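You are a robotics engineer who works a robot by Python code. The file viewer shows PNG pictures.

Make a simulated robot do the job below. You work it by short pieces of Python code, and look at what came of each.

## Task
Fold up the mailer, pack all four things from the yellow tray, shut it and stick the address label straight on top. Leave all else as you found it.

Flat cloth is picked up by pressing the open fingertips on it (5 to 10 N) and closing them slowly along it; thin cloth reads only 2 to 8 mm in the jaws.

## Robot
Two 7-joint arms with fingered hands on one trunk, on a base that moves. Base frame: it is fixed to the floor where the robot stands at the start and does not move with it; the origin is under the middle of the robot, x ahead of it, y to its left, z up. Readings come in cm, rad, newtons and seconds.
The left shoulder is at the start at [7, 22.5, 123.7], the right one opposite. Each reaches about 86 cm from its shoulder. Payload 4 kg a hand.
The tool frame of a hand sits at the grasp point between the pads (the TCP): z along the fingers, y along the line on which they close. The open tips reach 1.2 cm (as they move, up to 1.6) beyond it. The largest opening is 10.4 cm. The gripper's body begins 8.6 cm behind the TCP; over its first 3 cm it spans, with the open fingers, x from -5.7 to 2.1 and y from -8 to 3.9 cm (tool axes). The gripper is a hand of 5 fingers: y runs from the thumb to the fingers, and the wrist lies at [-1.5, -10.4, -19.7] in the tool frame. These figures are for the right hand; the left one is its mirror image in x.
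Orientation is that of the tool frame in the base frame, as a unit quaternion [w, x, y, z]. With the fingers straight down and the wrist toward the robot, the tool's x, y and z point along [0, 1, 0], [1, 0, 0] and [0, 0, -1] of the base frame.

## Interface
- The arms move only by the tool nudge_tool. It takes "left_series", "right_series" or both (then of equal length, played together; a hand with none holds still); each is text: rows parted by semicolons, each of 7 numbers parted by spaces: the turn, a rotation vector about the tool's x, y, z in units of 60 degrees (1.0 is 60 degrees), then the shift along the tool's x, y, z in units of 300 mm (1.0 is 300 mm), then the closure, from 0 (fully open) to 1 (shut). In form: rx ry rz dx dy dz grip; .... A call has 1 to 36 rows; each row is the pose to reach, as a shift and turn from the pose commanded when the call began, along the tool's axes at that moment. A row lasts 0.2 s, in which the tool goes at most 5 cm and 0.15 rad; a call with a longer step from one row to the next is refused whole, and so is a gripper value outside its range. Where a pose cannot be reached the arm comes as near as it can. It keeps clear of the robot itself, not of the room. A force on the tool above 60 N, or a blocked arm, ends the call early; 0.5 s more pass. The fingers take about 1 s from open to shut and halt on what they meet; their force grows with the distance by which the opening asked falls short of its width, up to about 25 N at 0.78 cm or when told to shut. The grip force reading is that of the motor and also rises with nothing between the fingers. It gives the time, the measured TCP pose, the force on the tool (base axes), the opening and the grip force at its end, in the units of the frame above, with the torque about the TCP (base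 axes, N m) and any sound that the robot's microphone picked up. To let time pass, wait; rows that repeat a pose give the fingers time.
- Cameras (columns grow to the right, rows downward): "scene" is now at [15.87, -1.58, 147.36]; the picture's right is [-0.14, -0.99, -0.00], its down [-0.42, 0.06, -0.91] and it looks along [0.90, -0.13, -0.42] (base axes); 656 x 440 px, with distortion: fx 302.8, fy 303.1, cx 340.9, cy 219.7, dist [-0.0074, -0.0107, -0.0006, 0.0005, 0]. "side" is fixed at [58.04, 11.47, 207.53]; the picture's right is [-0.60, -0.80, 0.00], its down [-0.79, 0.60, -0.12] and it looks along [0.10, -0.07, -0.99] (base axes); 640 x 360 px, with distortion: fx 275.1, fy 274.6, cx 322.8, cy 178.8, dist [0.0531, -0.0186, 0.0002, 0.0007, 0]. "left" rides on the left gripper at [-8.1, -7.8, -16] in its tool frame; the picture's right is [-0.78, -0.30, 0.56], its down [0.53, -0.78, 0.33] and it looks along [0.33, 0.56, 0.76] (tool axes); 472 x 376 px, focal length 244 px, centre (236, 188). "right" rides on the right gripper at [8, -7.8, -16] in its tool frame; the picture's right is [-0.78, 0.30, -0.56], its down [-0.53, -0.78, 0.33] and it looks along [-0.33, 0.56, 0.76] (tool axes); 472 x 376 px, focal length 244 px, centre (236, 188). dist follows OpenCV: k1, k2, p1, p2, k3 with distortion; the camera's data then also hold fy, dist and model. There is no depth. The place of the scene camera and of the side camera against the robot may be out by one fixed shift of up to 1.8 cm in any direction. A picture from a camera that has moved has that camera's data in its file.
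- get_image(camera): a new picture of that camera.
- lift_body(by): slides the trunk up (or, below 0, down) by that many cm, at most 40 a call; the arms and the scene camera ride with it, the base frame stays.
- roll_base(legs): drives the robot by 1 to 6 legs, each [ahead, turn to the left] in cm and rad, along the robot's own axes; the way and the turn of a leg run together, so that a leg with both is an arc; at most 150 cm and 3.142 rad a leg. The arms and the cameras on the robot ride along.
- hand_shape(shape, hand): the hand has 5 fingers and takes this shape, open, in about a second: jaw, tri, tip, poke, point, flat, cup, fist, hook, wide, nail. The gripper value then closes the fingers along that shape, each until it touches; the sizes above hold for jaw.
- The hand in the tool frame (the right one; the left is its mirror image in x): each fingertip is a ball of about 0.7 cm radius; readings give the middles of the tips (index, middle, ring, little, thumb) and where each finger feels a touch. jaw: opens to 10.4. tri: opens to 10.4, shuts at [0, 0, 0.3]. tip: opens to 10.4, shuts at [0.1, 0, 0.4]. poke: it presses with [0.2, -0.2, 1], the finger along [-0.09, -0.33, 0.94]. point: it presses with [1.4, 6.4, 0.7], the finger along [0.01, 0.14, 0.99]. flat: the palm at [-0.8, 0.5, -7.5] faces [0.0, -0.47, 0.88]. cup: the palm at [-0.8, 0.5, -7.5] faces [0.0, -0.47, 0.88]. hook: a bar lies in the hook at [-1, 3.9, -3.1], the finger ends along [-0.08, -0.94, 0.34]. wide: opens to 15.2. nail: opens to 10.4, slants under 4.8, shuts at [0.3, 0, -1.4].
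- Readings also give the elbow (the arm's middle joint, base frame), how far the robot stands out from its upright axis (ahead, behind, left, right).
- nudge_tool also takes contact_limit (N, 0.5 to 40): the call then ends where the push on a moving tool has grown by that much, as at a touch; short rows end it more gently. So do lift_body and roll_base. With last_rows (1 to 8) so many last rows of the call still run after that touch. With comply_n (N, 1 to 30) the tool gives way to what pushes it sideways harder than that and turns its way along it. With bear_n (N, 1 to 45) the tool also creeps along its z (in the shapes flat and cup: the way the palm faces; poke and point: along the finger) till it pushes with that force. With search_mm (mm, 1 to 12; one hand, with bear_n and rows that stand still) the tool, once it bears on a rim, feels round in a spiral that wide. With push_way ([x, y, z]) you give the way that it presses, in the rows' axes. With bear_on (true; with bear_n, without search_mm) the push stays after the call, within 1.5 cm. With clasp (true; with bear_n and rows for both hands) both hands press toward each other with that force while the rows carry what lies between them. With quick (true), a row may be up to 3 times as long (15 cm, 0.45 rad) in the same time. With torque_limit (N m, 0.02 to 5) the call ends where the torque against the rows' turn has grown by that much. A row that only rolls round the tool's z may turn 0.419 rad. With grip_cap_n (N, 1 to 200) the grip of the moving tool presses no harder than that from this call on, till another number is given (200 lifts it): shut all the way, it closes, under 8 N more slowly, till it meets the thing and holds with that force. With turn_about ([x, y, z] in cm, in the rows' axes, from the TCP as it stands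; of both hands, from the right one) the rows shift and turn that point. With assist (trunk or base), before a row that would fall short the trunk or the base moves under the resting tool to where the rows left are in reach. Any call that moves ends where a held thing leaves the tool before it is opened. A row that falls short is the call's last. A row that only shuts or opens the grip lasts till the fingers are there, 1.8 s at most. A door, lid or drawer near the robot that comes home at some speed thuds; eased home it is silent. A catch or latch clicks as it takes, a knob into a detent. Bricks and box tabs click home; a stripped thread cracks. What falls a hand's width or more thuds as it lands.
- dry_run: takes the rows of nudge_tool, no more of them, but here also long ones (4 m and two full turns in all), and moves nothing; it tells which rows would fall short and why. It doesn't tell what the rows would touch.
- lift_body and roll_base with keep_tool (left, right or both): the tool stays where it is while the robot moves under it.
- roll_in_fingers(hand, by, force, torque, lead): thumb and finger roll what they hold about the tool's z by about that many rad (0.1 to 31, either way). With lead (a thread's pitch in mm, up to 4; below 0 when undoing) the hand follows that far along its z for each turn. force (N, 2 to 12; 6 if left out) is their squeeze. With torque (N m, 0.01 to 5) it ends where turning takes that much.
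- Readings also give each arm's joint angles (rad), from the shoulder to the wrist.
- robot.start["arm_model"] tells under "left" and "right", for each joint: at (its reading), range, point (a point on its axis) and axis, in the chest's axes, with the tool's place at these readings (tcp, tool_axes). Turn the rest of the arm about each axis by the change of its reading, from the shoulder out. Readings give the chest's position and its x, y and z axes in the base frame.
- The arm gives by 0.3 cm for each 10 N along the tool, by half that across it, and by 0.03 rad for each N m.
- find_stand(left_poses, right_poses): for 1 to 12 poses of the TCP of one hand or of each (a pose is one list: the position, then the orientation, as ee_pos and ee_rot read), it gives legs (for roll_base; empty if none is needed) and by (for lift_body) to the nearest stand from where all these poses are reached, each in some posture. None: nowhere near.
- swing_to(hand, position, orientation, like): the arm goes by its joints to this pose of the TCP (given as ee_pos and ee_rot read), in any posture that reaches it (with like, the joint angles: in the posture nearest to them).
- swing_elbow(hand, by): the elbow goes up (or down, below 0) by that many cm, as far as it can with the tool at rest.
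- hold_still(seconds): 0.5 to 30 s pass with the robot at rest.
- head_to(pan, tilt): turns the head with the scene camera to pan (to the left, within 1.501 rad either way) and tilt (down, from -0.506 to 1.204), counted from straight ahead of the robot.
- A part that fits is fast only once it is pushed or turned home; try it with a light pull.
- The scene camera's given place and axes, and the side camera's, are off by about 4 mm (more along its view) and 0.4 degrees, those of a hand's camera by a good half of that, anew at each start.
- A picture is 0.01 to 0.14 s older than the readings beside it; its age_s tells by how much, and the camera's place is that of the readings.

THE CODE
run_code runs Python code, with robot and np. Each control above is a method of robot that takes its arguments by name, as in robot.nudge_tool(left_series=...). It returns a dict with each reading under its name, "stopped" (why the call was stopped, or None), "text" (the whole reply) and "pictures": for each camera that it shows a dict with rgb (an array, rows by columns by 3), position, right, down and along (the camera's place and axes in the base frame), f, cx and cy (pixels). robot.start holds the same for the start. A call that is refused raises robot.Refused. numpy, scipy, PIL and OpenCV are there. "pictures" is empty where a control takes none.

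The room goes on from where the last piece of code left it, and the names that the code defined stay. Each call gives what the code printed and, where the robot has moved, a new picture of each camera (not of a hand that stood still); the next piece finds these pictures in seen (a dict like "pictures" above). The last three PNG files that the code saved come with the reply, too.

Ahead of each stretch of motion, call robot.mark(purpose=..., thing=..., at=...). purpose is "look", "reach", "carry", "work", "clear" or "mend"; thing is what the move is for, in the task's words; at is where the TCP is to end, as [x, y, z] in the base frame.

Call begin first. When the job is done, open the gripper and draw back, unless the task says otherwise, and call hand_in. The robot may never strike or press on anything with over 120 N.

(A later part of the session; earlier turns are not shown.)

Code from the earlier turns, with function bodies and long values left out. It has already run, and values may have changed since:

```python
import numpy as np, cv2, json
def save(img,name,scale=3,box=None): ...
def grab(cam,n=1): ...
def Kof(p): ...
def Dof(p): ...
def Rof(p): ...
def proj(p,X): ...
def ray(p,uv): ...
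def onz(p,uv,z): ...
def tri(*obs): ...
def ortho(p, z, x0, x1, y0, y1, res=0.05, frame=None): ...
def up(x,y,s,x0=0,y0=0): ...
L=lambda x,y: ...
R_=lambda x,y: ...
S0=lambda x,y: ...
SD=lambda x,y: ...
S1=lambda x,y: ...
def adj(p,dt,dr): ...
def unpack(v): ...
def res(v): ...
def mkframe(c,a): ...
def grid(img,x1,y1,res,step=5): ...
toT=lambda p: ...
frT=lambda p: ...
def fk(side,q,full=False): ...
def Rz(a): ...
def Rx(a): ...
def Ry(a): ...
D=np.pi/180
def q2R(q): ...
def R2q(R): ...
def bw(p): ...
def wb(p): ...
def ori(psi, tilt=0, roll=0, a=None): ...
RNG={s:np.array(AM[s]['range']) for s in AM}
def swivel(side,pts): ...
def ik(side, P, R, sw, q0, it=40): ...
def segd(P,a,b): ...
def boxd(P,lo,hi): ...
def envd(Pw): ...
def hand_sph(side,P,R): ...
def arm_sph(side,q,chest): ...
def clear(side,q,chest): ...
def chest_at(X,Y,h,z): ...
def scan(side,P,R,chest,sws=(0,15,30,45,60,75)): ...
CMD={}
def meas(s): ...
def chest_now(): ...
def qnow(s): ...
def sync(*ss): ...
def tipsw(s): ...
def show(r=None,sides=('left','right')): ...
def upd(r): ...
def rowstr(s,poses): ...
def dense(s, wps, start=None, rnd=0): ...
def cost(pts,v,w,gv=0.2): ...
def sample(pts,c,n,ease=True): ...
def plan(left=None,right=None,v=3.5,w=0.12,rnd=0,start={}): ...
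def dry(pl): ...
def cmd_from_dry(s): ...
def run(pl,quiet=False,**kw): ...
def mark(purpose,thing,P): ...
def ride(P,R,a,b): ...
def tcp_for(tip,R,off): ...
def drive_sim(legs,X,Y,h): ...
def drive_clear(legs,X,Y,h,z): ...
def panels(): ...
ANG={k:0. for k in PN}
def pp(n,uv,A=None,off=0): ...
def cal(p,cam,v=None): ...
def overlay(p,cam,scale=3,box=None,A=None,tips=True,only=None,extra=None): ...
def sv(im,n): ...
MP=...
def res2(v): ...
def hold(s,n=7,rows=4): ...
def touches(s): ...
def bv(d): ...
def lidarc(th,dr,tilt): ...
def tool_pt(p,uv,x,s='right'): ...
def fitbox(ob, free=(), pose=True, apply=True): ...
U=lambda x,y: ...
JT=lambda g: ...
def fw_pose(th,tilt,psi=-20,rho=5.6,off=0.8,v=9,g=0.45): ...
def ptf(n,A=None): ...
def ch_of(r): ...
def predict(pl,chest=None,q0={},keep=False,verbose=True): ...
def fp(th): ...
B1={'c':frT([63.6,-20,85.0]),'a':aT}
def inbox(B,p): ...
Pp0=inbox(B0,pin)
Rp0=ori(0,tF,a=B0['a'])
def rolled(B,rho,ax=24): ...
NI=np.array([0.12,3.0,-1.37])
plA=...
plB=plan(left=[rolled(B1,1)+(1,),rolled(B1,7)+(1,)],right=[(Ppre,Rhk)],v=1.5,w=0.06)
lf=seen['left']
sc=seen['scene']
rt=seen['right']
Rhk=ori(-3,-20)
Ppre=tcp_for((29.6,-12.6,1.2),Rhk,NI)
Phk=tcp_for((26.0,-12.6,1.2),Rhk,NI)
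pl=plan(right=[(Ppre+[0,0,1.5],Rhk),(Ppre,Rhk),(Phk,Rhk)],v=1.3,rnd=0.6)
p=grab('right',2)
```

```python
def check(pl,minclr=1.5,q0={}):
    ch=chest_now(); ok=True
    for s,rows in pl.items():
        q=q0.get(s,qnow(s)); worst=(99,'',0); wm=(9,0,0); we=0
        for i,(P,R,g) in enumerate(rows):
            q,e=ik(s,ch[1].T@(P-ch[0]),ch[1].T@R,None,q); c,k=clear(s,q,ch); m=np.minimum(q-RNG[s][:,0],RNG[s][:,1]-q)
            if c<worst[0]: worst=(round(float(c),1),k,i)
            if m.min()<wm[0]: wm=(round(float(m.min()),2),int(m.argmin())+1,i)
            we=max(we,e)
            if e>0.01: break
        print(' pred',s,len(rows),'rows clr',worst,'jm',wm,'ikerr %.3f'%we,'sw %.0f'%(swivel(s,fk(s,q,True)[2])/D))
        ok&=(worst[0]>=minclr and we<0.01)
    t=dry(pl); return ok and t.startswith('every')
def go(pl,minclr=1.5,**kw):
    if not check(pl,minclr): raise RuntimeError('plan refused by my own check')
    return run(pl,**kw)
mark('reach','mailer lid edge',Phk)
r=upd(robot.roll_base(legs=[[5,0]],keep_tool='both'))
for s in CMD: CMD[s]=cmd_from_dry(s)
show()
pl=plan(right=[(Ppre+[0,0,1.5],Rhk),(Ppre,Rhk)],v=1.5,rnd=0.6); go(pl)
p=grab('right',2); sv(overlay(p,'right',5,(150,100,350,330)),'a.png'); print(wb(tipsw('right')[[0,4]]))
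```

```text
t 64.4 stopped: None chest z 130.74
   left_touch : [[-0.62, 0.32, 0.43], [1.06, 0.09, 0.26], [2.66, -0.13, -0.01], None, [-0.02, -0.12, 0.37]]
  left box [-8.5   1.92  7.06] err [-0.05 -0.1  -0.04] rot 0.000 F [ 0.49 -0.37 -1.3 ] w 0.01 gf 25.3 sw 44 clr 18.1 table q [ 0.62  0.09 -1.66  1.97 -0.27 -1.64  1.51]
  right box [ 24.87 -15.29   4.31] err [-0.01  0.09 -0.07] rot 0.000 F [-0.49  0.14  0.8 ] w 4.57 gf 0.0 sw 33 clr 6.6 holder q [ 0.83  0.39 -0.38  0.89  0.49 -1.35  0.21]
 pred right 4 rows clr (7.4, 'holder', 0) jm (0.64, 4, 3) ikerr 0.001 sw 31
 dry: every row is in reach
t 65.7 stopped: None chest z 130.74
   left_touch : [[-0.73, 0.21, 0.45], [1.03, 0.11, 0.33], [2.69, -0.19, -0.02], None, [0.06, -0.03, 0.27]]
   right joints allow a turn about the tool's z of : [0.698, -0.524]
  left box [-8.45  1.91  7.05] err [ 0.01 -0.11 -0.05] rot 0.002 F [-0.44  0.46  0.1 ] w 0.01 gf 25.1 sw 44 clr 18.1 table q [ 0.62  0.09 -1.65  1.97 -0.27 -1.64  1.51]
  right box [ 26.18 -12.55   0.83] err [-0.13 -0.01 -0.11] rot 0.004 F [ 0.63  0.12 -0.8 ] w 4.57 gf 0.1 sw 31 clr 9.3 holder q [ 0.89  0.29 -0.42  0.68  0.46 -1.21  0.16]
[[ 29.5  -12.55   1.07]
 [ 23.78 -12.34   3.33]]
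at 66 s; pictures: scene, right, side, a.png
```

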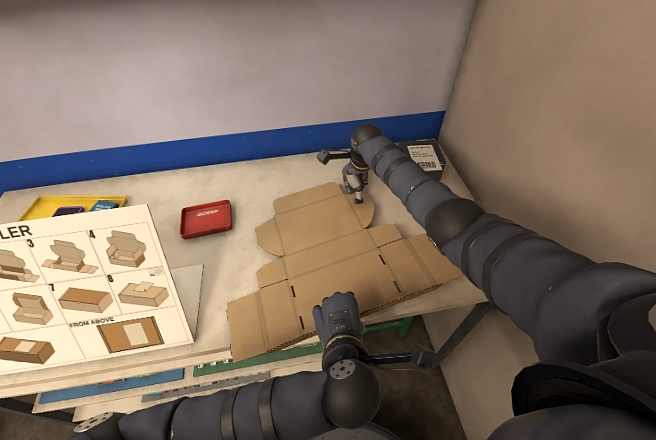

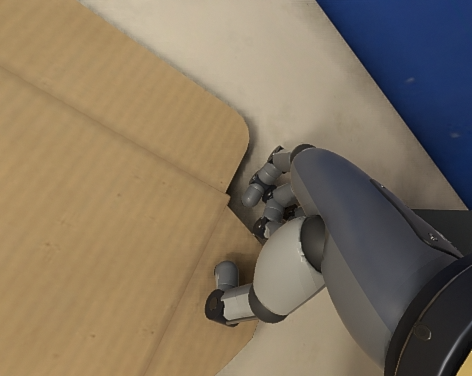

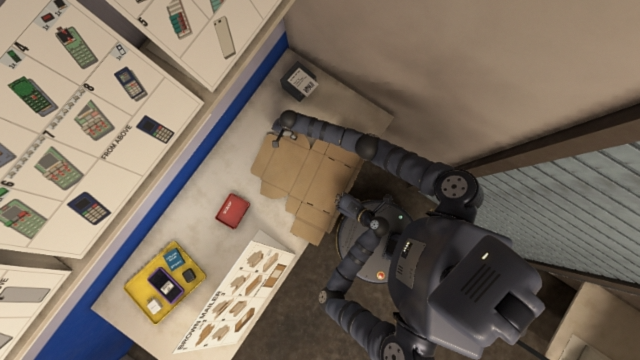

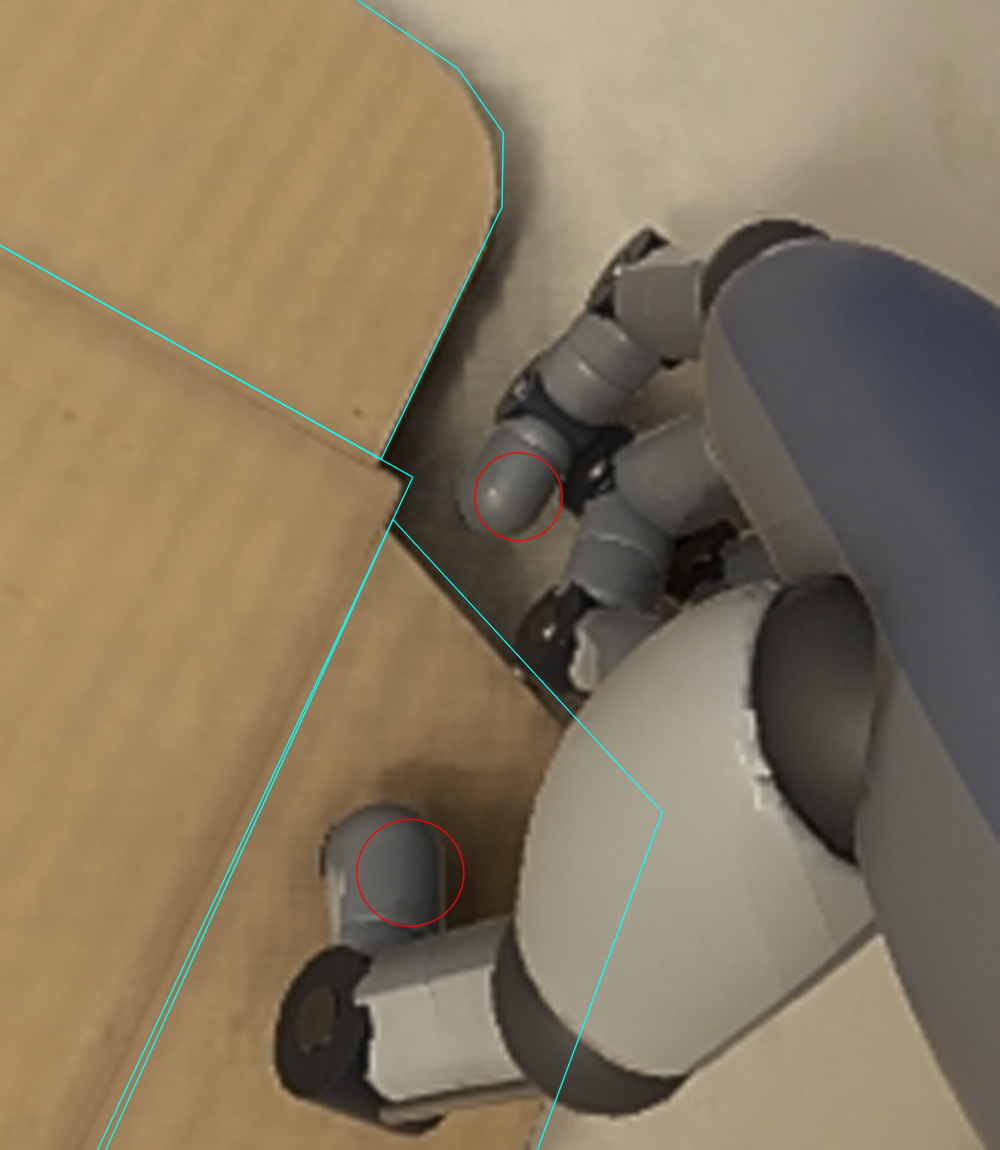

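```python
Phk=tcp_for((26.0,-12.5,1.25),Rhk,NI)
go(plan(right=[(Phk,Rhk)],v=1.0),quiet=True); print(touches('right'))
p=grab('right',2); sv(overlay(p,'right',5,(150,100,350,330)),'a.png')
Pd_,Rd_=rolled(B1,0.7)
Rhold=ori(-12,-6); JF=np.array([1.0,5.9,0.35]); Phold=tcp_for((-2.2,4.2,0.85),Rhold,JF)
mark('work','mailer base (hold down)',Phold)
pl=plan(left=[(Pd_,Rd_,1.0)],v=1.0); go(pl,quiet=True)
pl=plan(left=[(None,None,0.6),(Phold+[0,0,1.5],Rhold,0.1),(Phold+[0,0,0.2],Rhold,0)],v=1.5); go(pl)
print(touches('left'),touches('right'))
ANG.update(z=0,roll=0,pitch=0,B=5,lid=0)
sv(overlay(grab('scene',2),'scene',4,(200,150,500,400)),'b.png');sv(overlay(grab('left',2),'left',3),'c.png')
```

```text
pred right 6 rows clr (8.8, 'holder', 5) jm (0.68, 4, 0) ikerr 0.001 sw 33
 dry: every row is in reach
[([0.12, 3.33, -2.0], [26.56, -12.59, 1.64]), ([-1.11, 2.83, -2.13], [26.07, -13.79, 1.93]), None, None, None]
 pred left 3 rows clr (16.3, 'table', 2) jm (0.34, 6, 2) ikerr 0.001 sw 44
 dry: every row is in reach
 pred left 8 rows clr (14.0, 'table', 7) jm (0.34, 6, 2) ikerr 0.001 sw 45
 dry: every row is in reach
t 71.6 stopped: None chest z 130.74
   left_touch : [None, [1.01, 5.77, 1.15], None, None, None]
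   right_touch : [[0.13, 2.94, -2.01], [-0.99, 2.86, -2.15], None, None, None]
   left joints allow a turn about the tool's z of : [3.142, -0.698]
  left box [-8.26  4.51  2.18] err [-0.15  0.08  0.17] rot 0.004 F [-0.08  0.49  3.4 ] w 9.23 gf 0.0 sw 45 clr 14.2 table q [ 0.63  0.1  -1.5   1.84  0.12 -1.6   1.28]
  right box [ 22.66 -12.55   0.87] err [-0.05 -0.1  -0.12] rot 0.003 F [ 0.05  0.31 -0.3 ] w 4.49 gf 0.1 sw 33 clr 8.7 holder q [ 0.73  0.36 -0.4   0.98  0.46 -1.32  0.24]
[None, ([1.01, 5.77, 1.15], [-2.56, 4.33, 0.43]), None, None, None] [([0.13, 2.94, -2.01], [26.12, -12.61, 1.74]), ([-0.99, 2.86, -2.15], [26.03, -13.73, 1.9]), None, None, None]
at 75 s; pictures: scene, right, left, side, a.png, b.png, c.png
```

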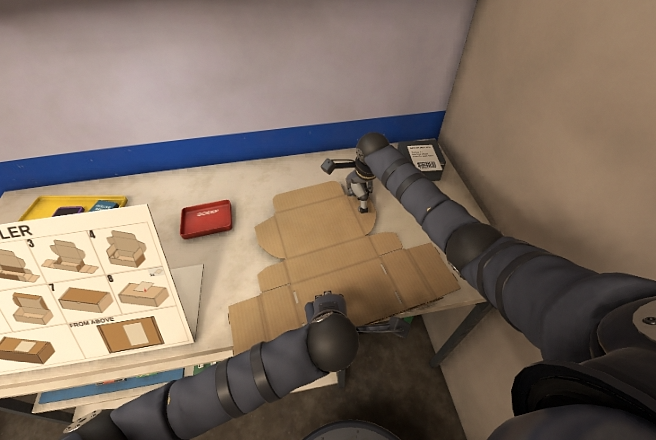

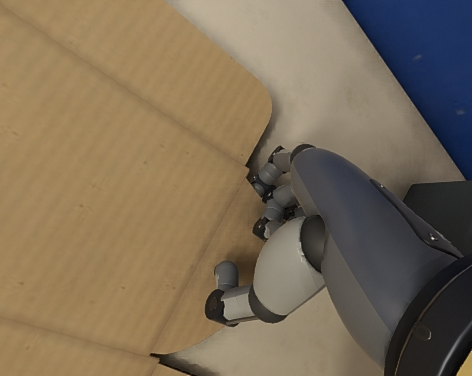

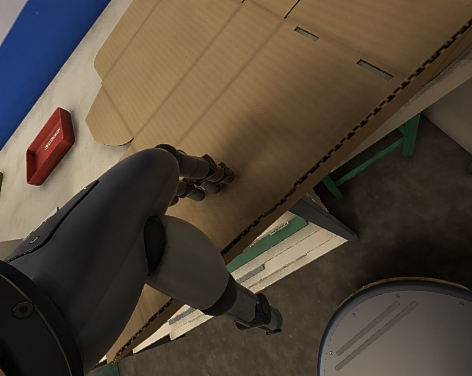

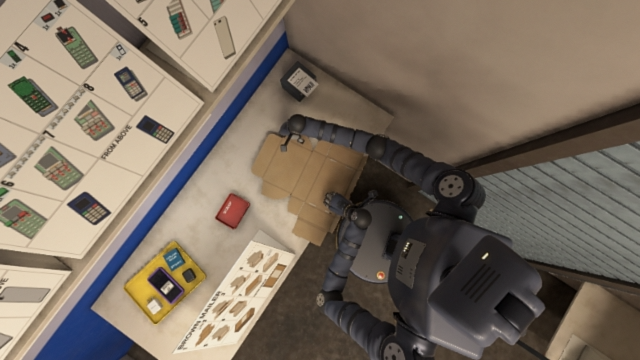

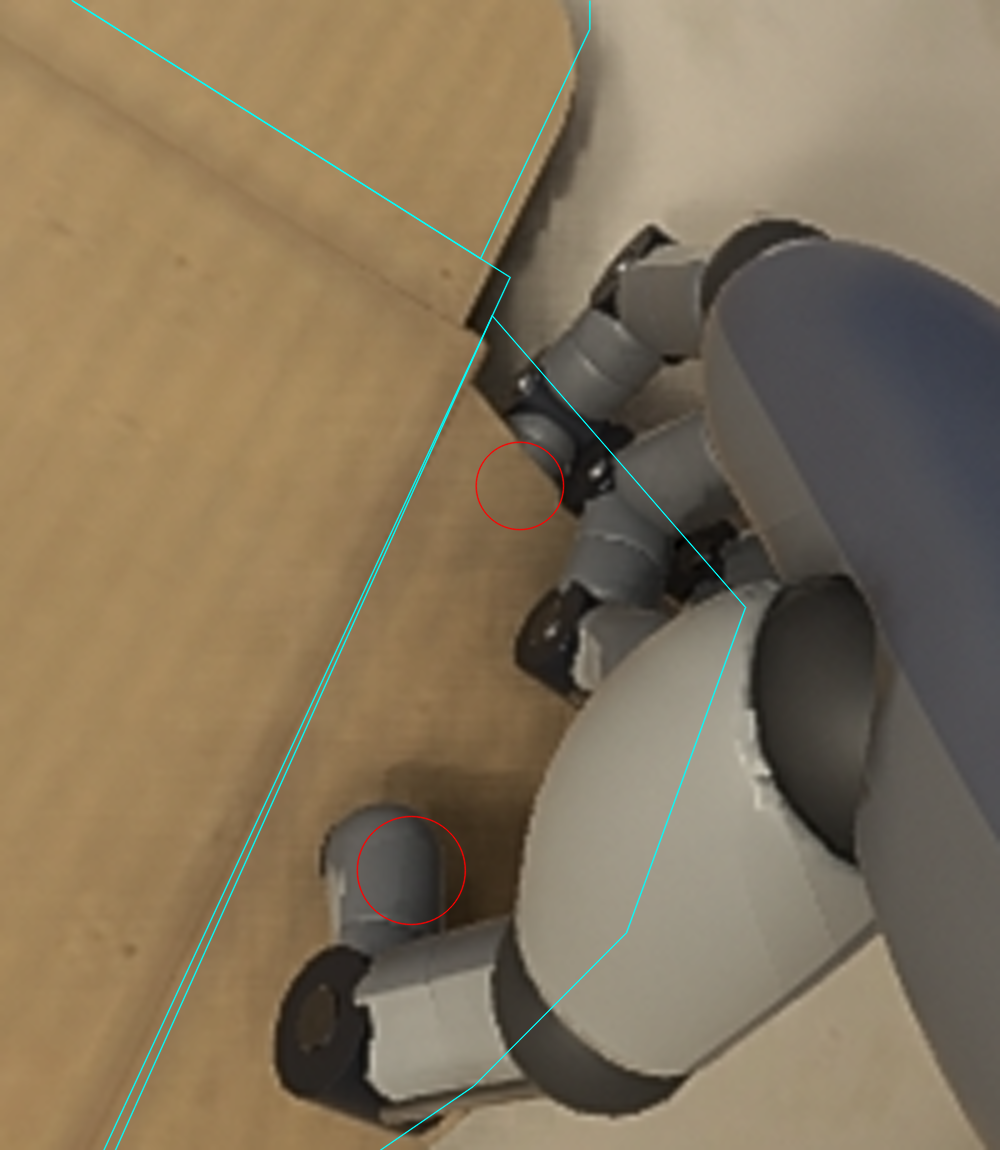

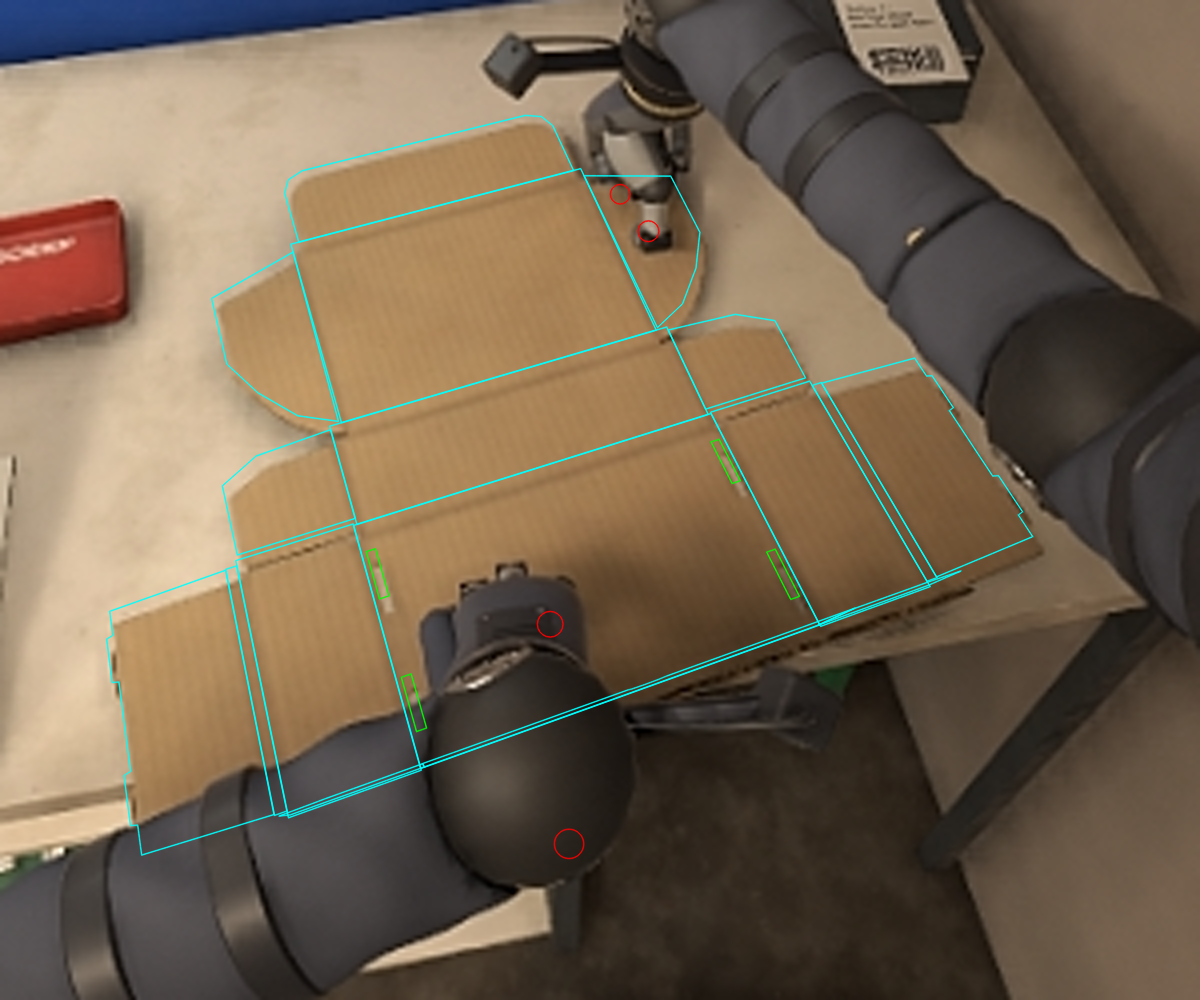

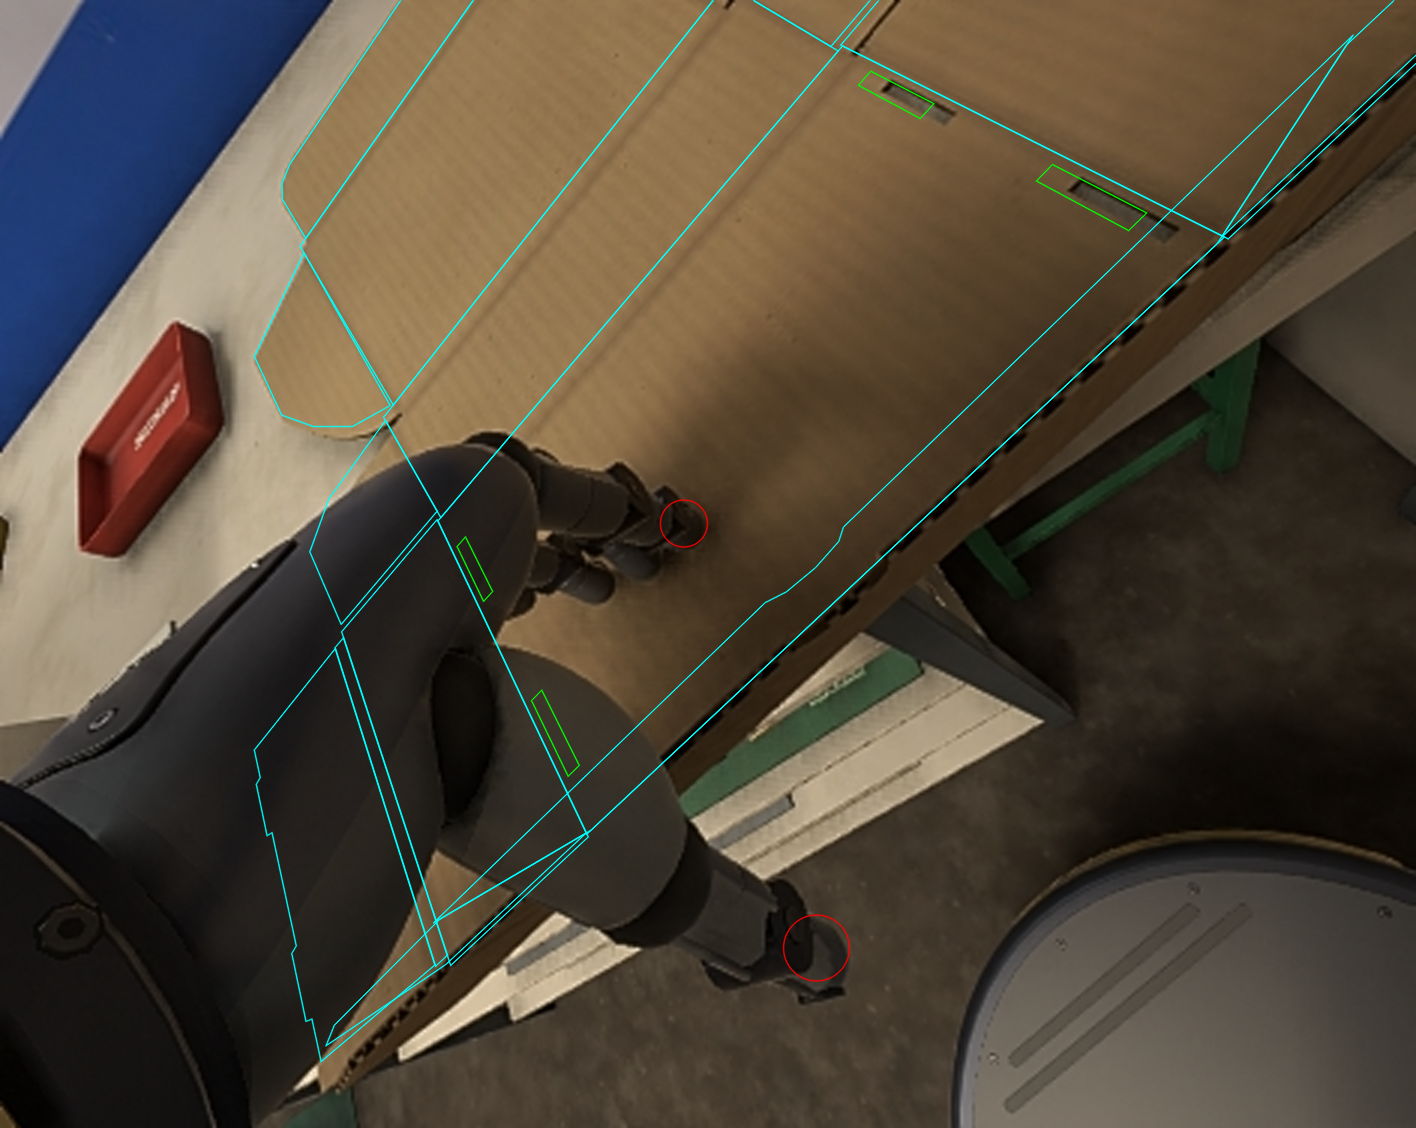

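```python
hold('left',22,5); print(touches('left'),touches('right'))
lf=grab('left',2); rt=grab('right',2); sc=grab('scene',2)
sv(overlay(lf,'left',3),'a.png'); sv(overlay(rt,'right',3),'b.png'); sv(overlay(sc,'scene',4,(200,150,500,400)),'c.png')
```

```text
t 78.7 stopped: None chest z 130.68
   left_mean force : [-3.44, 1.08, 16.49]
   left_still pressing with : 22
   left_touch : [None, [0.98, 5.93, 1.14], None, None, None]
   right_mean force : [1.4, -0.32, -0.69]
   right_touch : [[0.11, 3.05, -2.02], [-0.83, 2.89, -2.15], None, None, None]
   left joints allow a turn about the tool's z of : [3.142, -0.698]
  left box [-8.11  4.39  1.79] err [ 0.04 -0.03  1.22] rot 0.000 F [-3.96  3.43 19.3 ] w 9.51 gf 0.1 sw 45 clr 13.8 table q [ 0.62  0.1  -1.52  1.83  0.07 -1.58  1.3 ]
  right box [ 22.62 -12.39   1.03] err [-0.09  0.05  0.04] rot 0.004 F [ 0.88 -0.69 -0.7 ] w 4.72 gf 0.0 sw 33 clr 8.7 holder q [ 0.73  0.36 -0.4   0.98  0.46 -1.32  0.24]
[None, ([0.98, 5.93, 1.14], [-2.2, 4.16, 0.25]), None, None, None] [([0.11, 3.05, -2.02], [26.18, -12.48, 1.88]), ([-0.83, 2.89, -2.15], [26.02, -13.41, 2.05]), None, None, None]
at 83 s; pictures: scene, side, a.png, b.png, c.png
```

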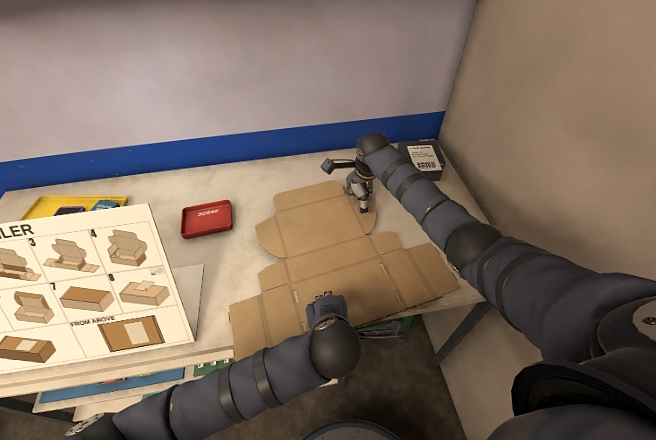

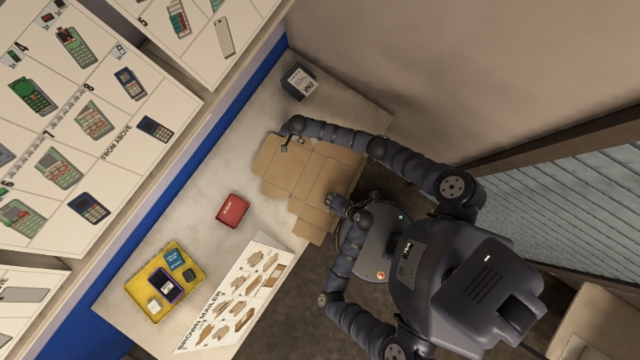

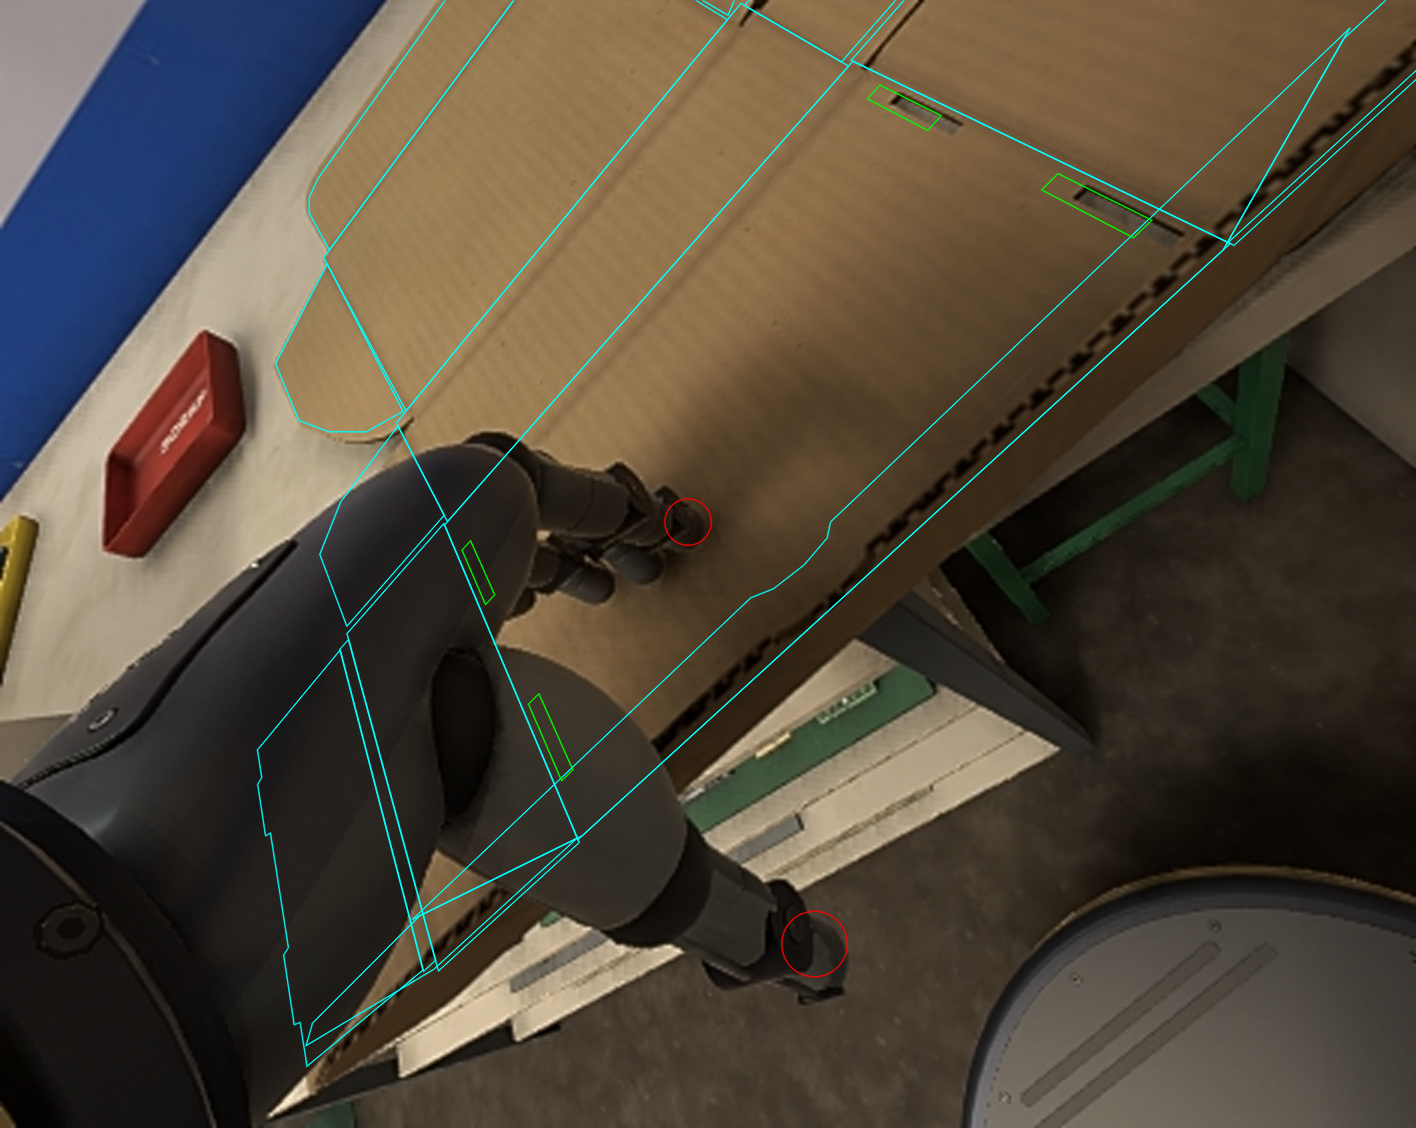

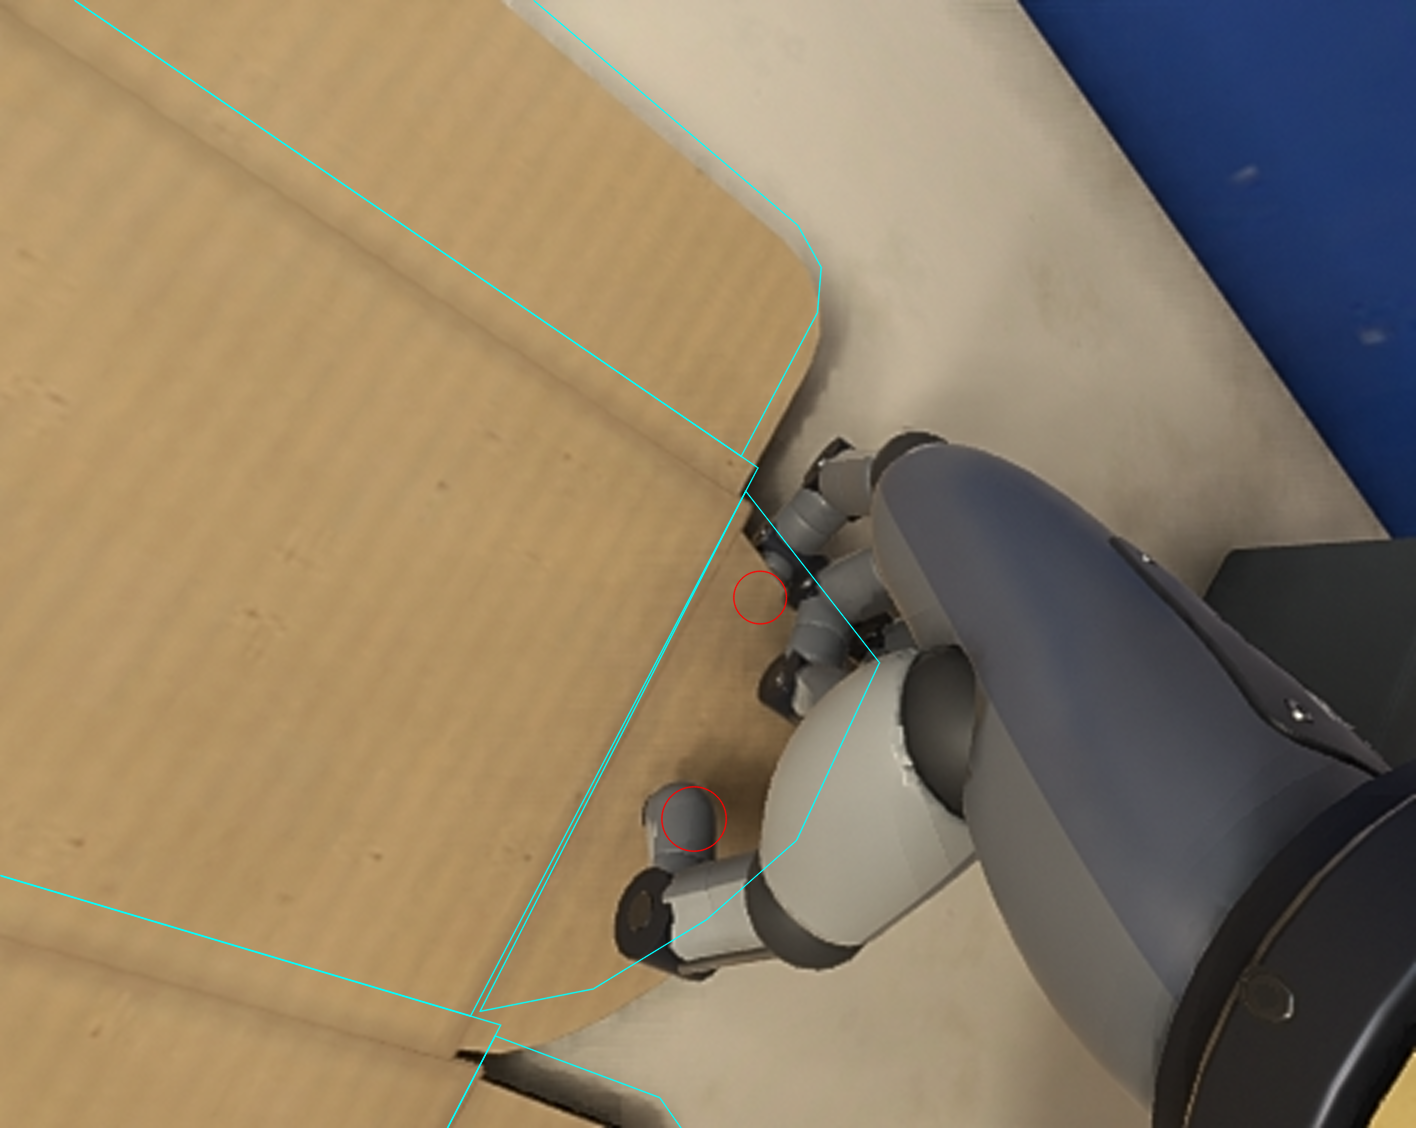

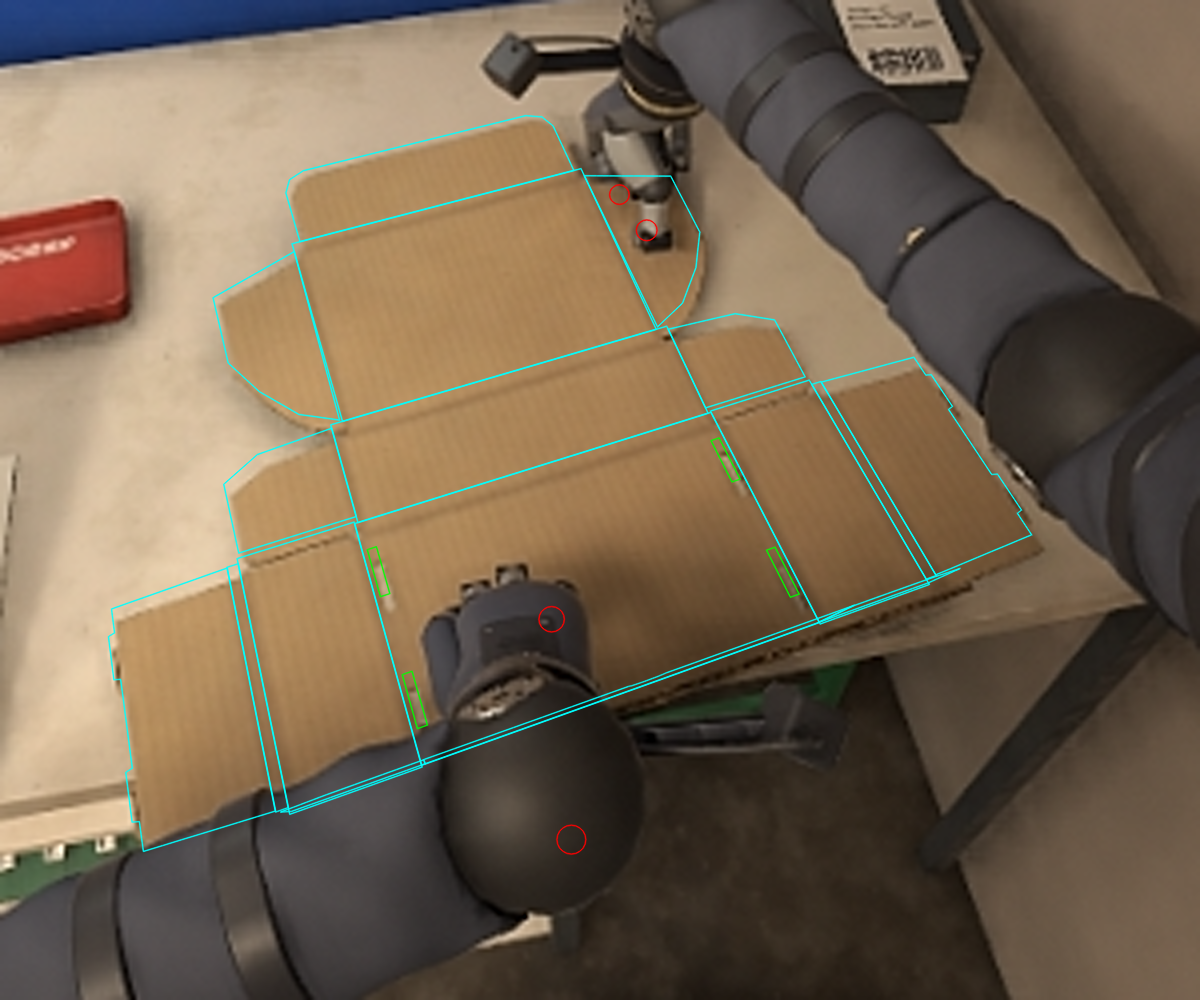

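```python
fitbox([(sc,'scene','base',MP['slotBL'],U(383,588)),(sc,'scene','base',MP['slotBR'],U(733,474)),(sc,'scene','iL',MP['iwBL'],U(114,622)),(sc,'scene','iR',MP['iwFR'],U(1043,549)),
(sc,'scene','dL',MP['dL'],U(218,308)),(sc,'scene','eBL',(12.4,18.3),U(228,498)),
(lf,'left','base',MP['slotBR'],up(926,113,3)),(lf,'left','base',MP['slotFR'],up(1129,215,3)),(lf,'left','dL',MP['dL'],up(276,364,3)),(lf,'left','F',(-14.2,-1),up(868,550,3)),(lf,'left','F',(-14.2,1),up(772,641,3)),
(rt,'right','lid',(28.7,-10.55),up(755,506,3)),(rt,'right','B',(14.25,-11.3),up(487,1064,3))],free=('F','B'))
c_now=wb(CMD['right'][0]+CMD['right'][1]@NI); print(c_now, wb(tipsw('right')[0]))
r0=np.hypot(c_now[0]-7.38,c_now[2]-0.1); th0=np.arctan2(c_now[2]-0.1,c_now[0]-7.38)/D+np.arcsin(0.73/r0)/D; print(r0,th0)
def lidp(th,g=0.56,dr=0,off=0.73,tilt=None):
    rr=r0-np.interp(th,[th0,15,30,60,90,150],[0,0.2,0.45,0.62,0.75,0.8])+dr
    c=np.array([7.38+rr*np.cos(th*D)+off*np.sin(th*D),c_now[1],0.1+rr*np.sin(th*D)-off*np.cos(th*D)])
    R=ori(-3,np.interp(th,[th0,110,150],[-20,10,20]) if tilt is None else tilt)
    ni=np.array([0.12,np.interp(g,[0.56,1],[3.0,0.7]),-1.37])
    return (tcp_for(c,R,ni),R,g)
mark('work','mailer back wall and lid (fold up)',lidp(110)[0])
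pl=plan(right=[lidp(t) for t in np.arange(8,66,3)],v=1.8); pl['right']+=[pl['right'][-1]]*2
go(pl); print(touches('right'))
ANG.update(B=57,lid=12)
rt=grab('right',1); sc=grab('scene',1); sv(overlay(rt,'right',3),'b.png'); sv(overlay(sc,'scene',4,(200,120,500,400)),'c.png')
```

```text
centre [65.43  2.68] T [ 62.79 -18.6 ] ang T 8.54 shift [-0.93 -0.14] {'F': np.float64(72.5), 'B': np.float64(5.6)} res [[0.5, -1.3], [0.1, -0.7], [0.7, -0.5], [-0.3, -0.1], [0.1, -0.9], [0.4, -1.0], [-0.5, -0.5], [-1.1, -0.2], [-0.1, 0.6], [-0.7, 1.0], [3.2, -3.6], [-0.8, 0.2], [-0.6, 4.5]]
[ 26.98 -12.24   1.25] [ 26.85 -12.22   1.27]
19.634524742406256 5.488466856040833
 pred right 14 rows clr (8.2, 'wall', 11) jm (0.39, 6, 11) ikerr 0.001 sw 39
 dry: every row is in reach
t 88.1 stopped: None chest z 130.77
   left_mean force : [-8.91, 1.61, 21.43]
   left_still pressing with : 22
   left_touch : [None, [0.98, 6.26, 1.11], None, None, None]
   right_mean force : [3.02, -1.11, 1.46]
   right_touch : [[0.17, 2.51, -1.5], [-0.76, 2.49, -2.27], None, None, None]
   right joints allow a turn about the tool's z of : [0.698, -3.665]
  left box [-7.35  4.57  1.83] err [-0.1   0.05  1.26] rot 0.007 F [-6.55  5.19 22.6 ] w 9.63 gf 0.0 sw 45 clr 14.0 table q [ 0.62  0.1  -1.52  1.84  0.06 -1.58  1.3 ]
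  right box [ 12.7  -12.18  16.03] err [-0.3   0.02  0.24] rot 0.004 F [ 1.8  -2.17  1.8 ] w 4.49 gf 0.1 sw 38 clr 8.5 wall q [ 0.37  0.61 -0.22  2.    0.45 -1.63  0.53]
[([0.17, 2.51, -1.5], [15.28, -12.15, 17.4]), ([-0.76, 2.49, -2.27], [15.25, -13.08, 18.17]), None, None, None]
at 90 s; pictures: scene, right, side, b.png, c.png
```

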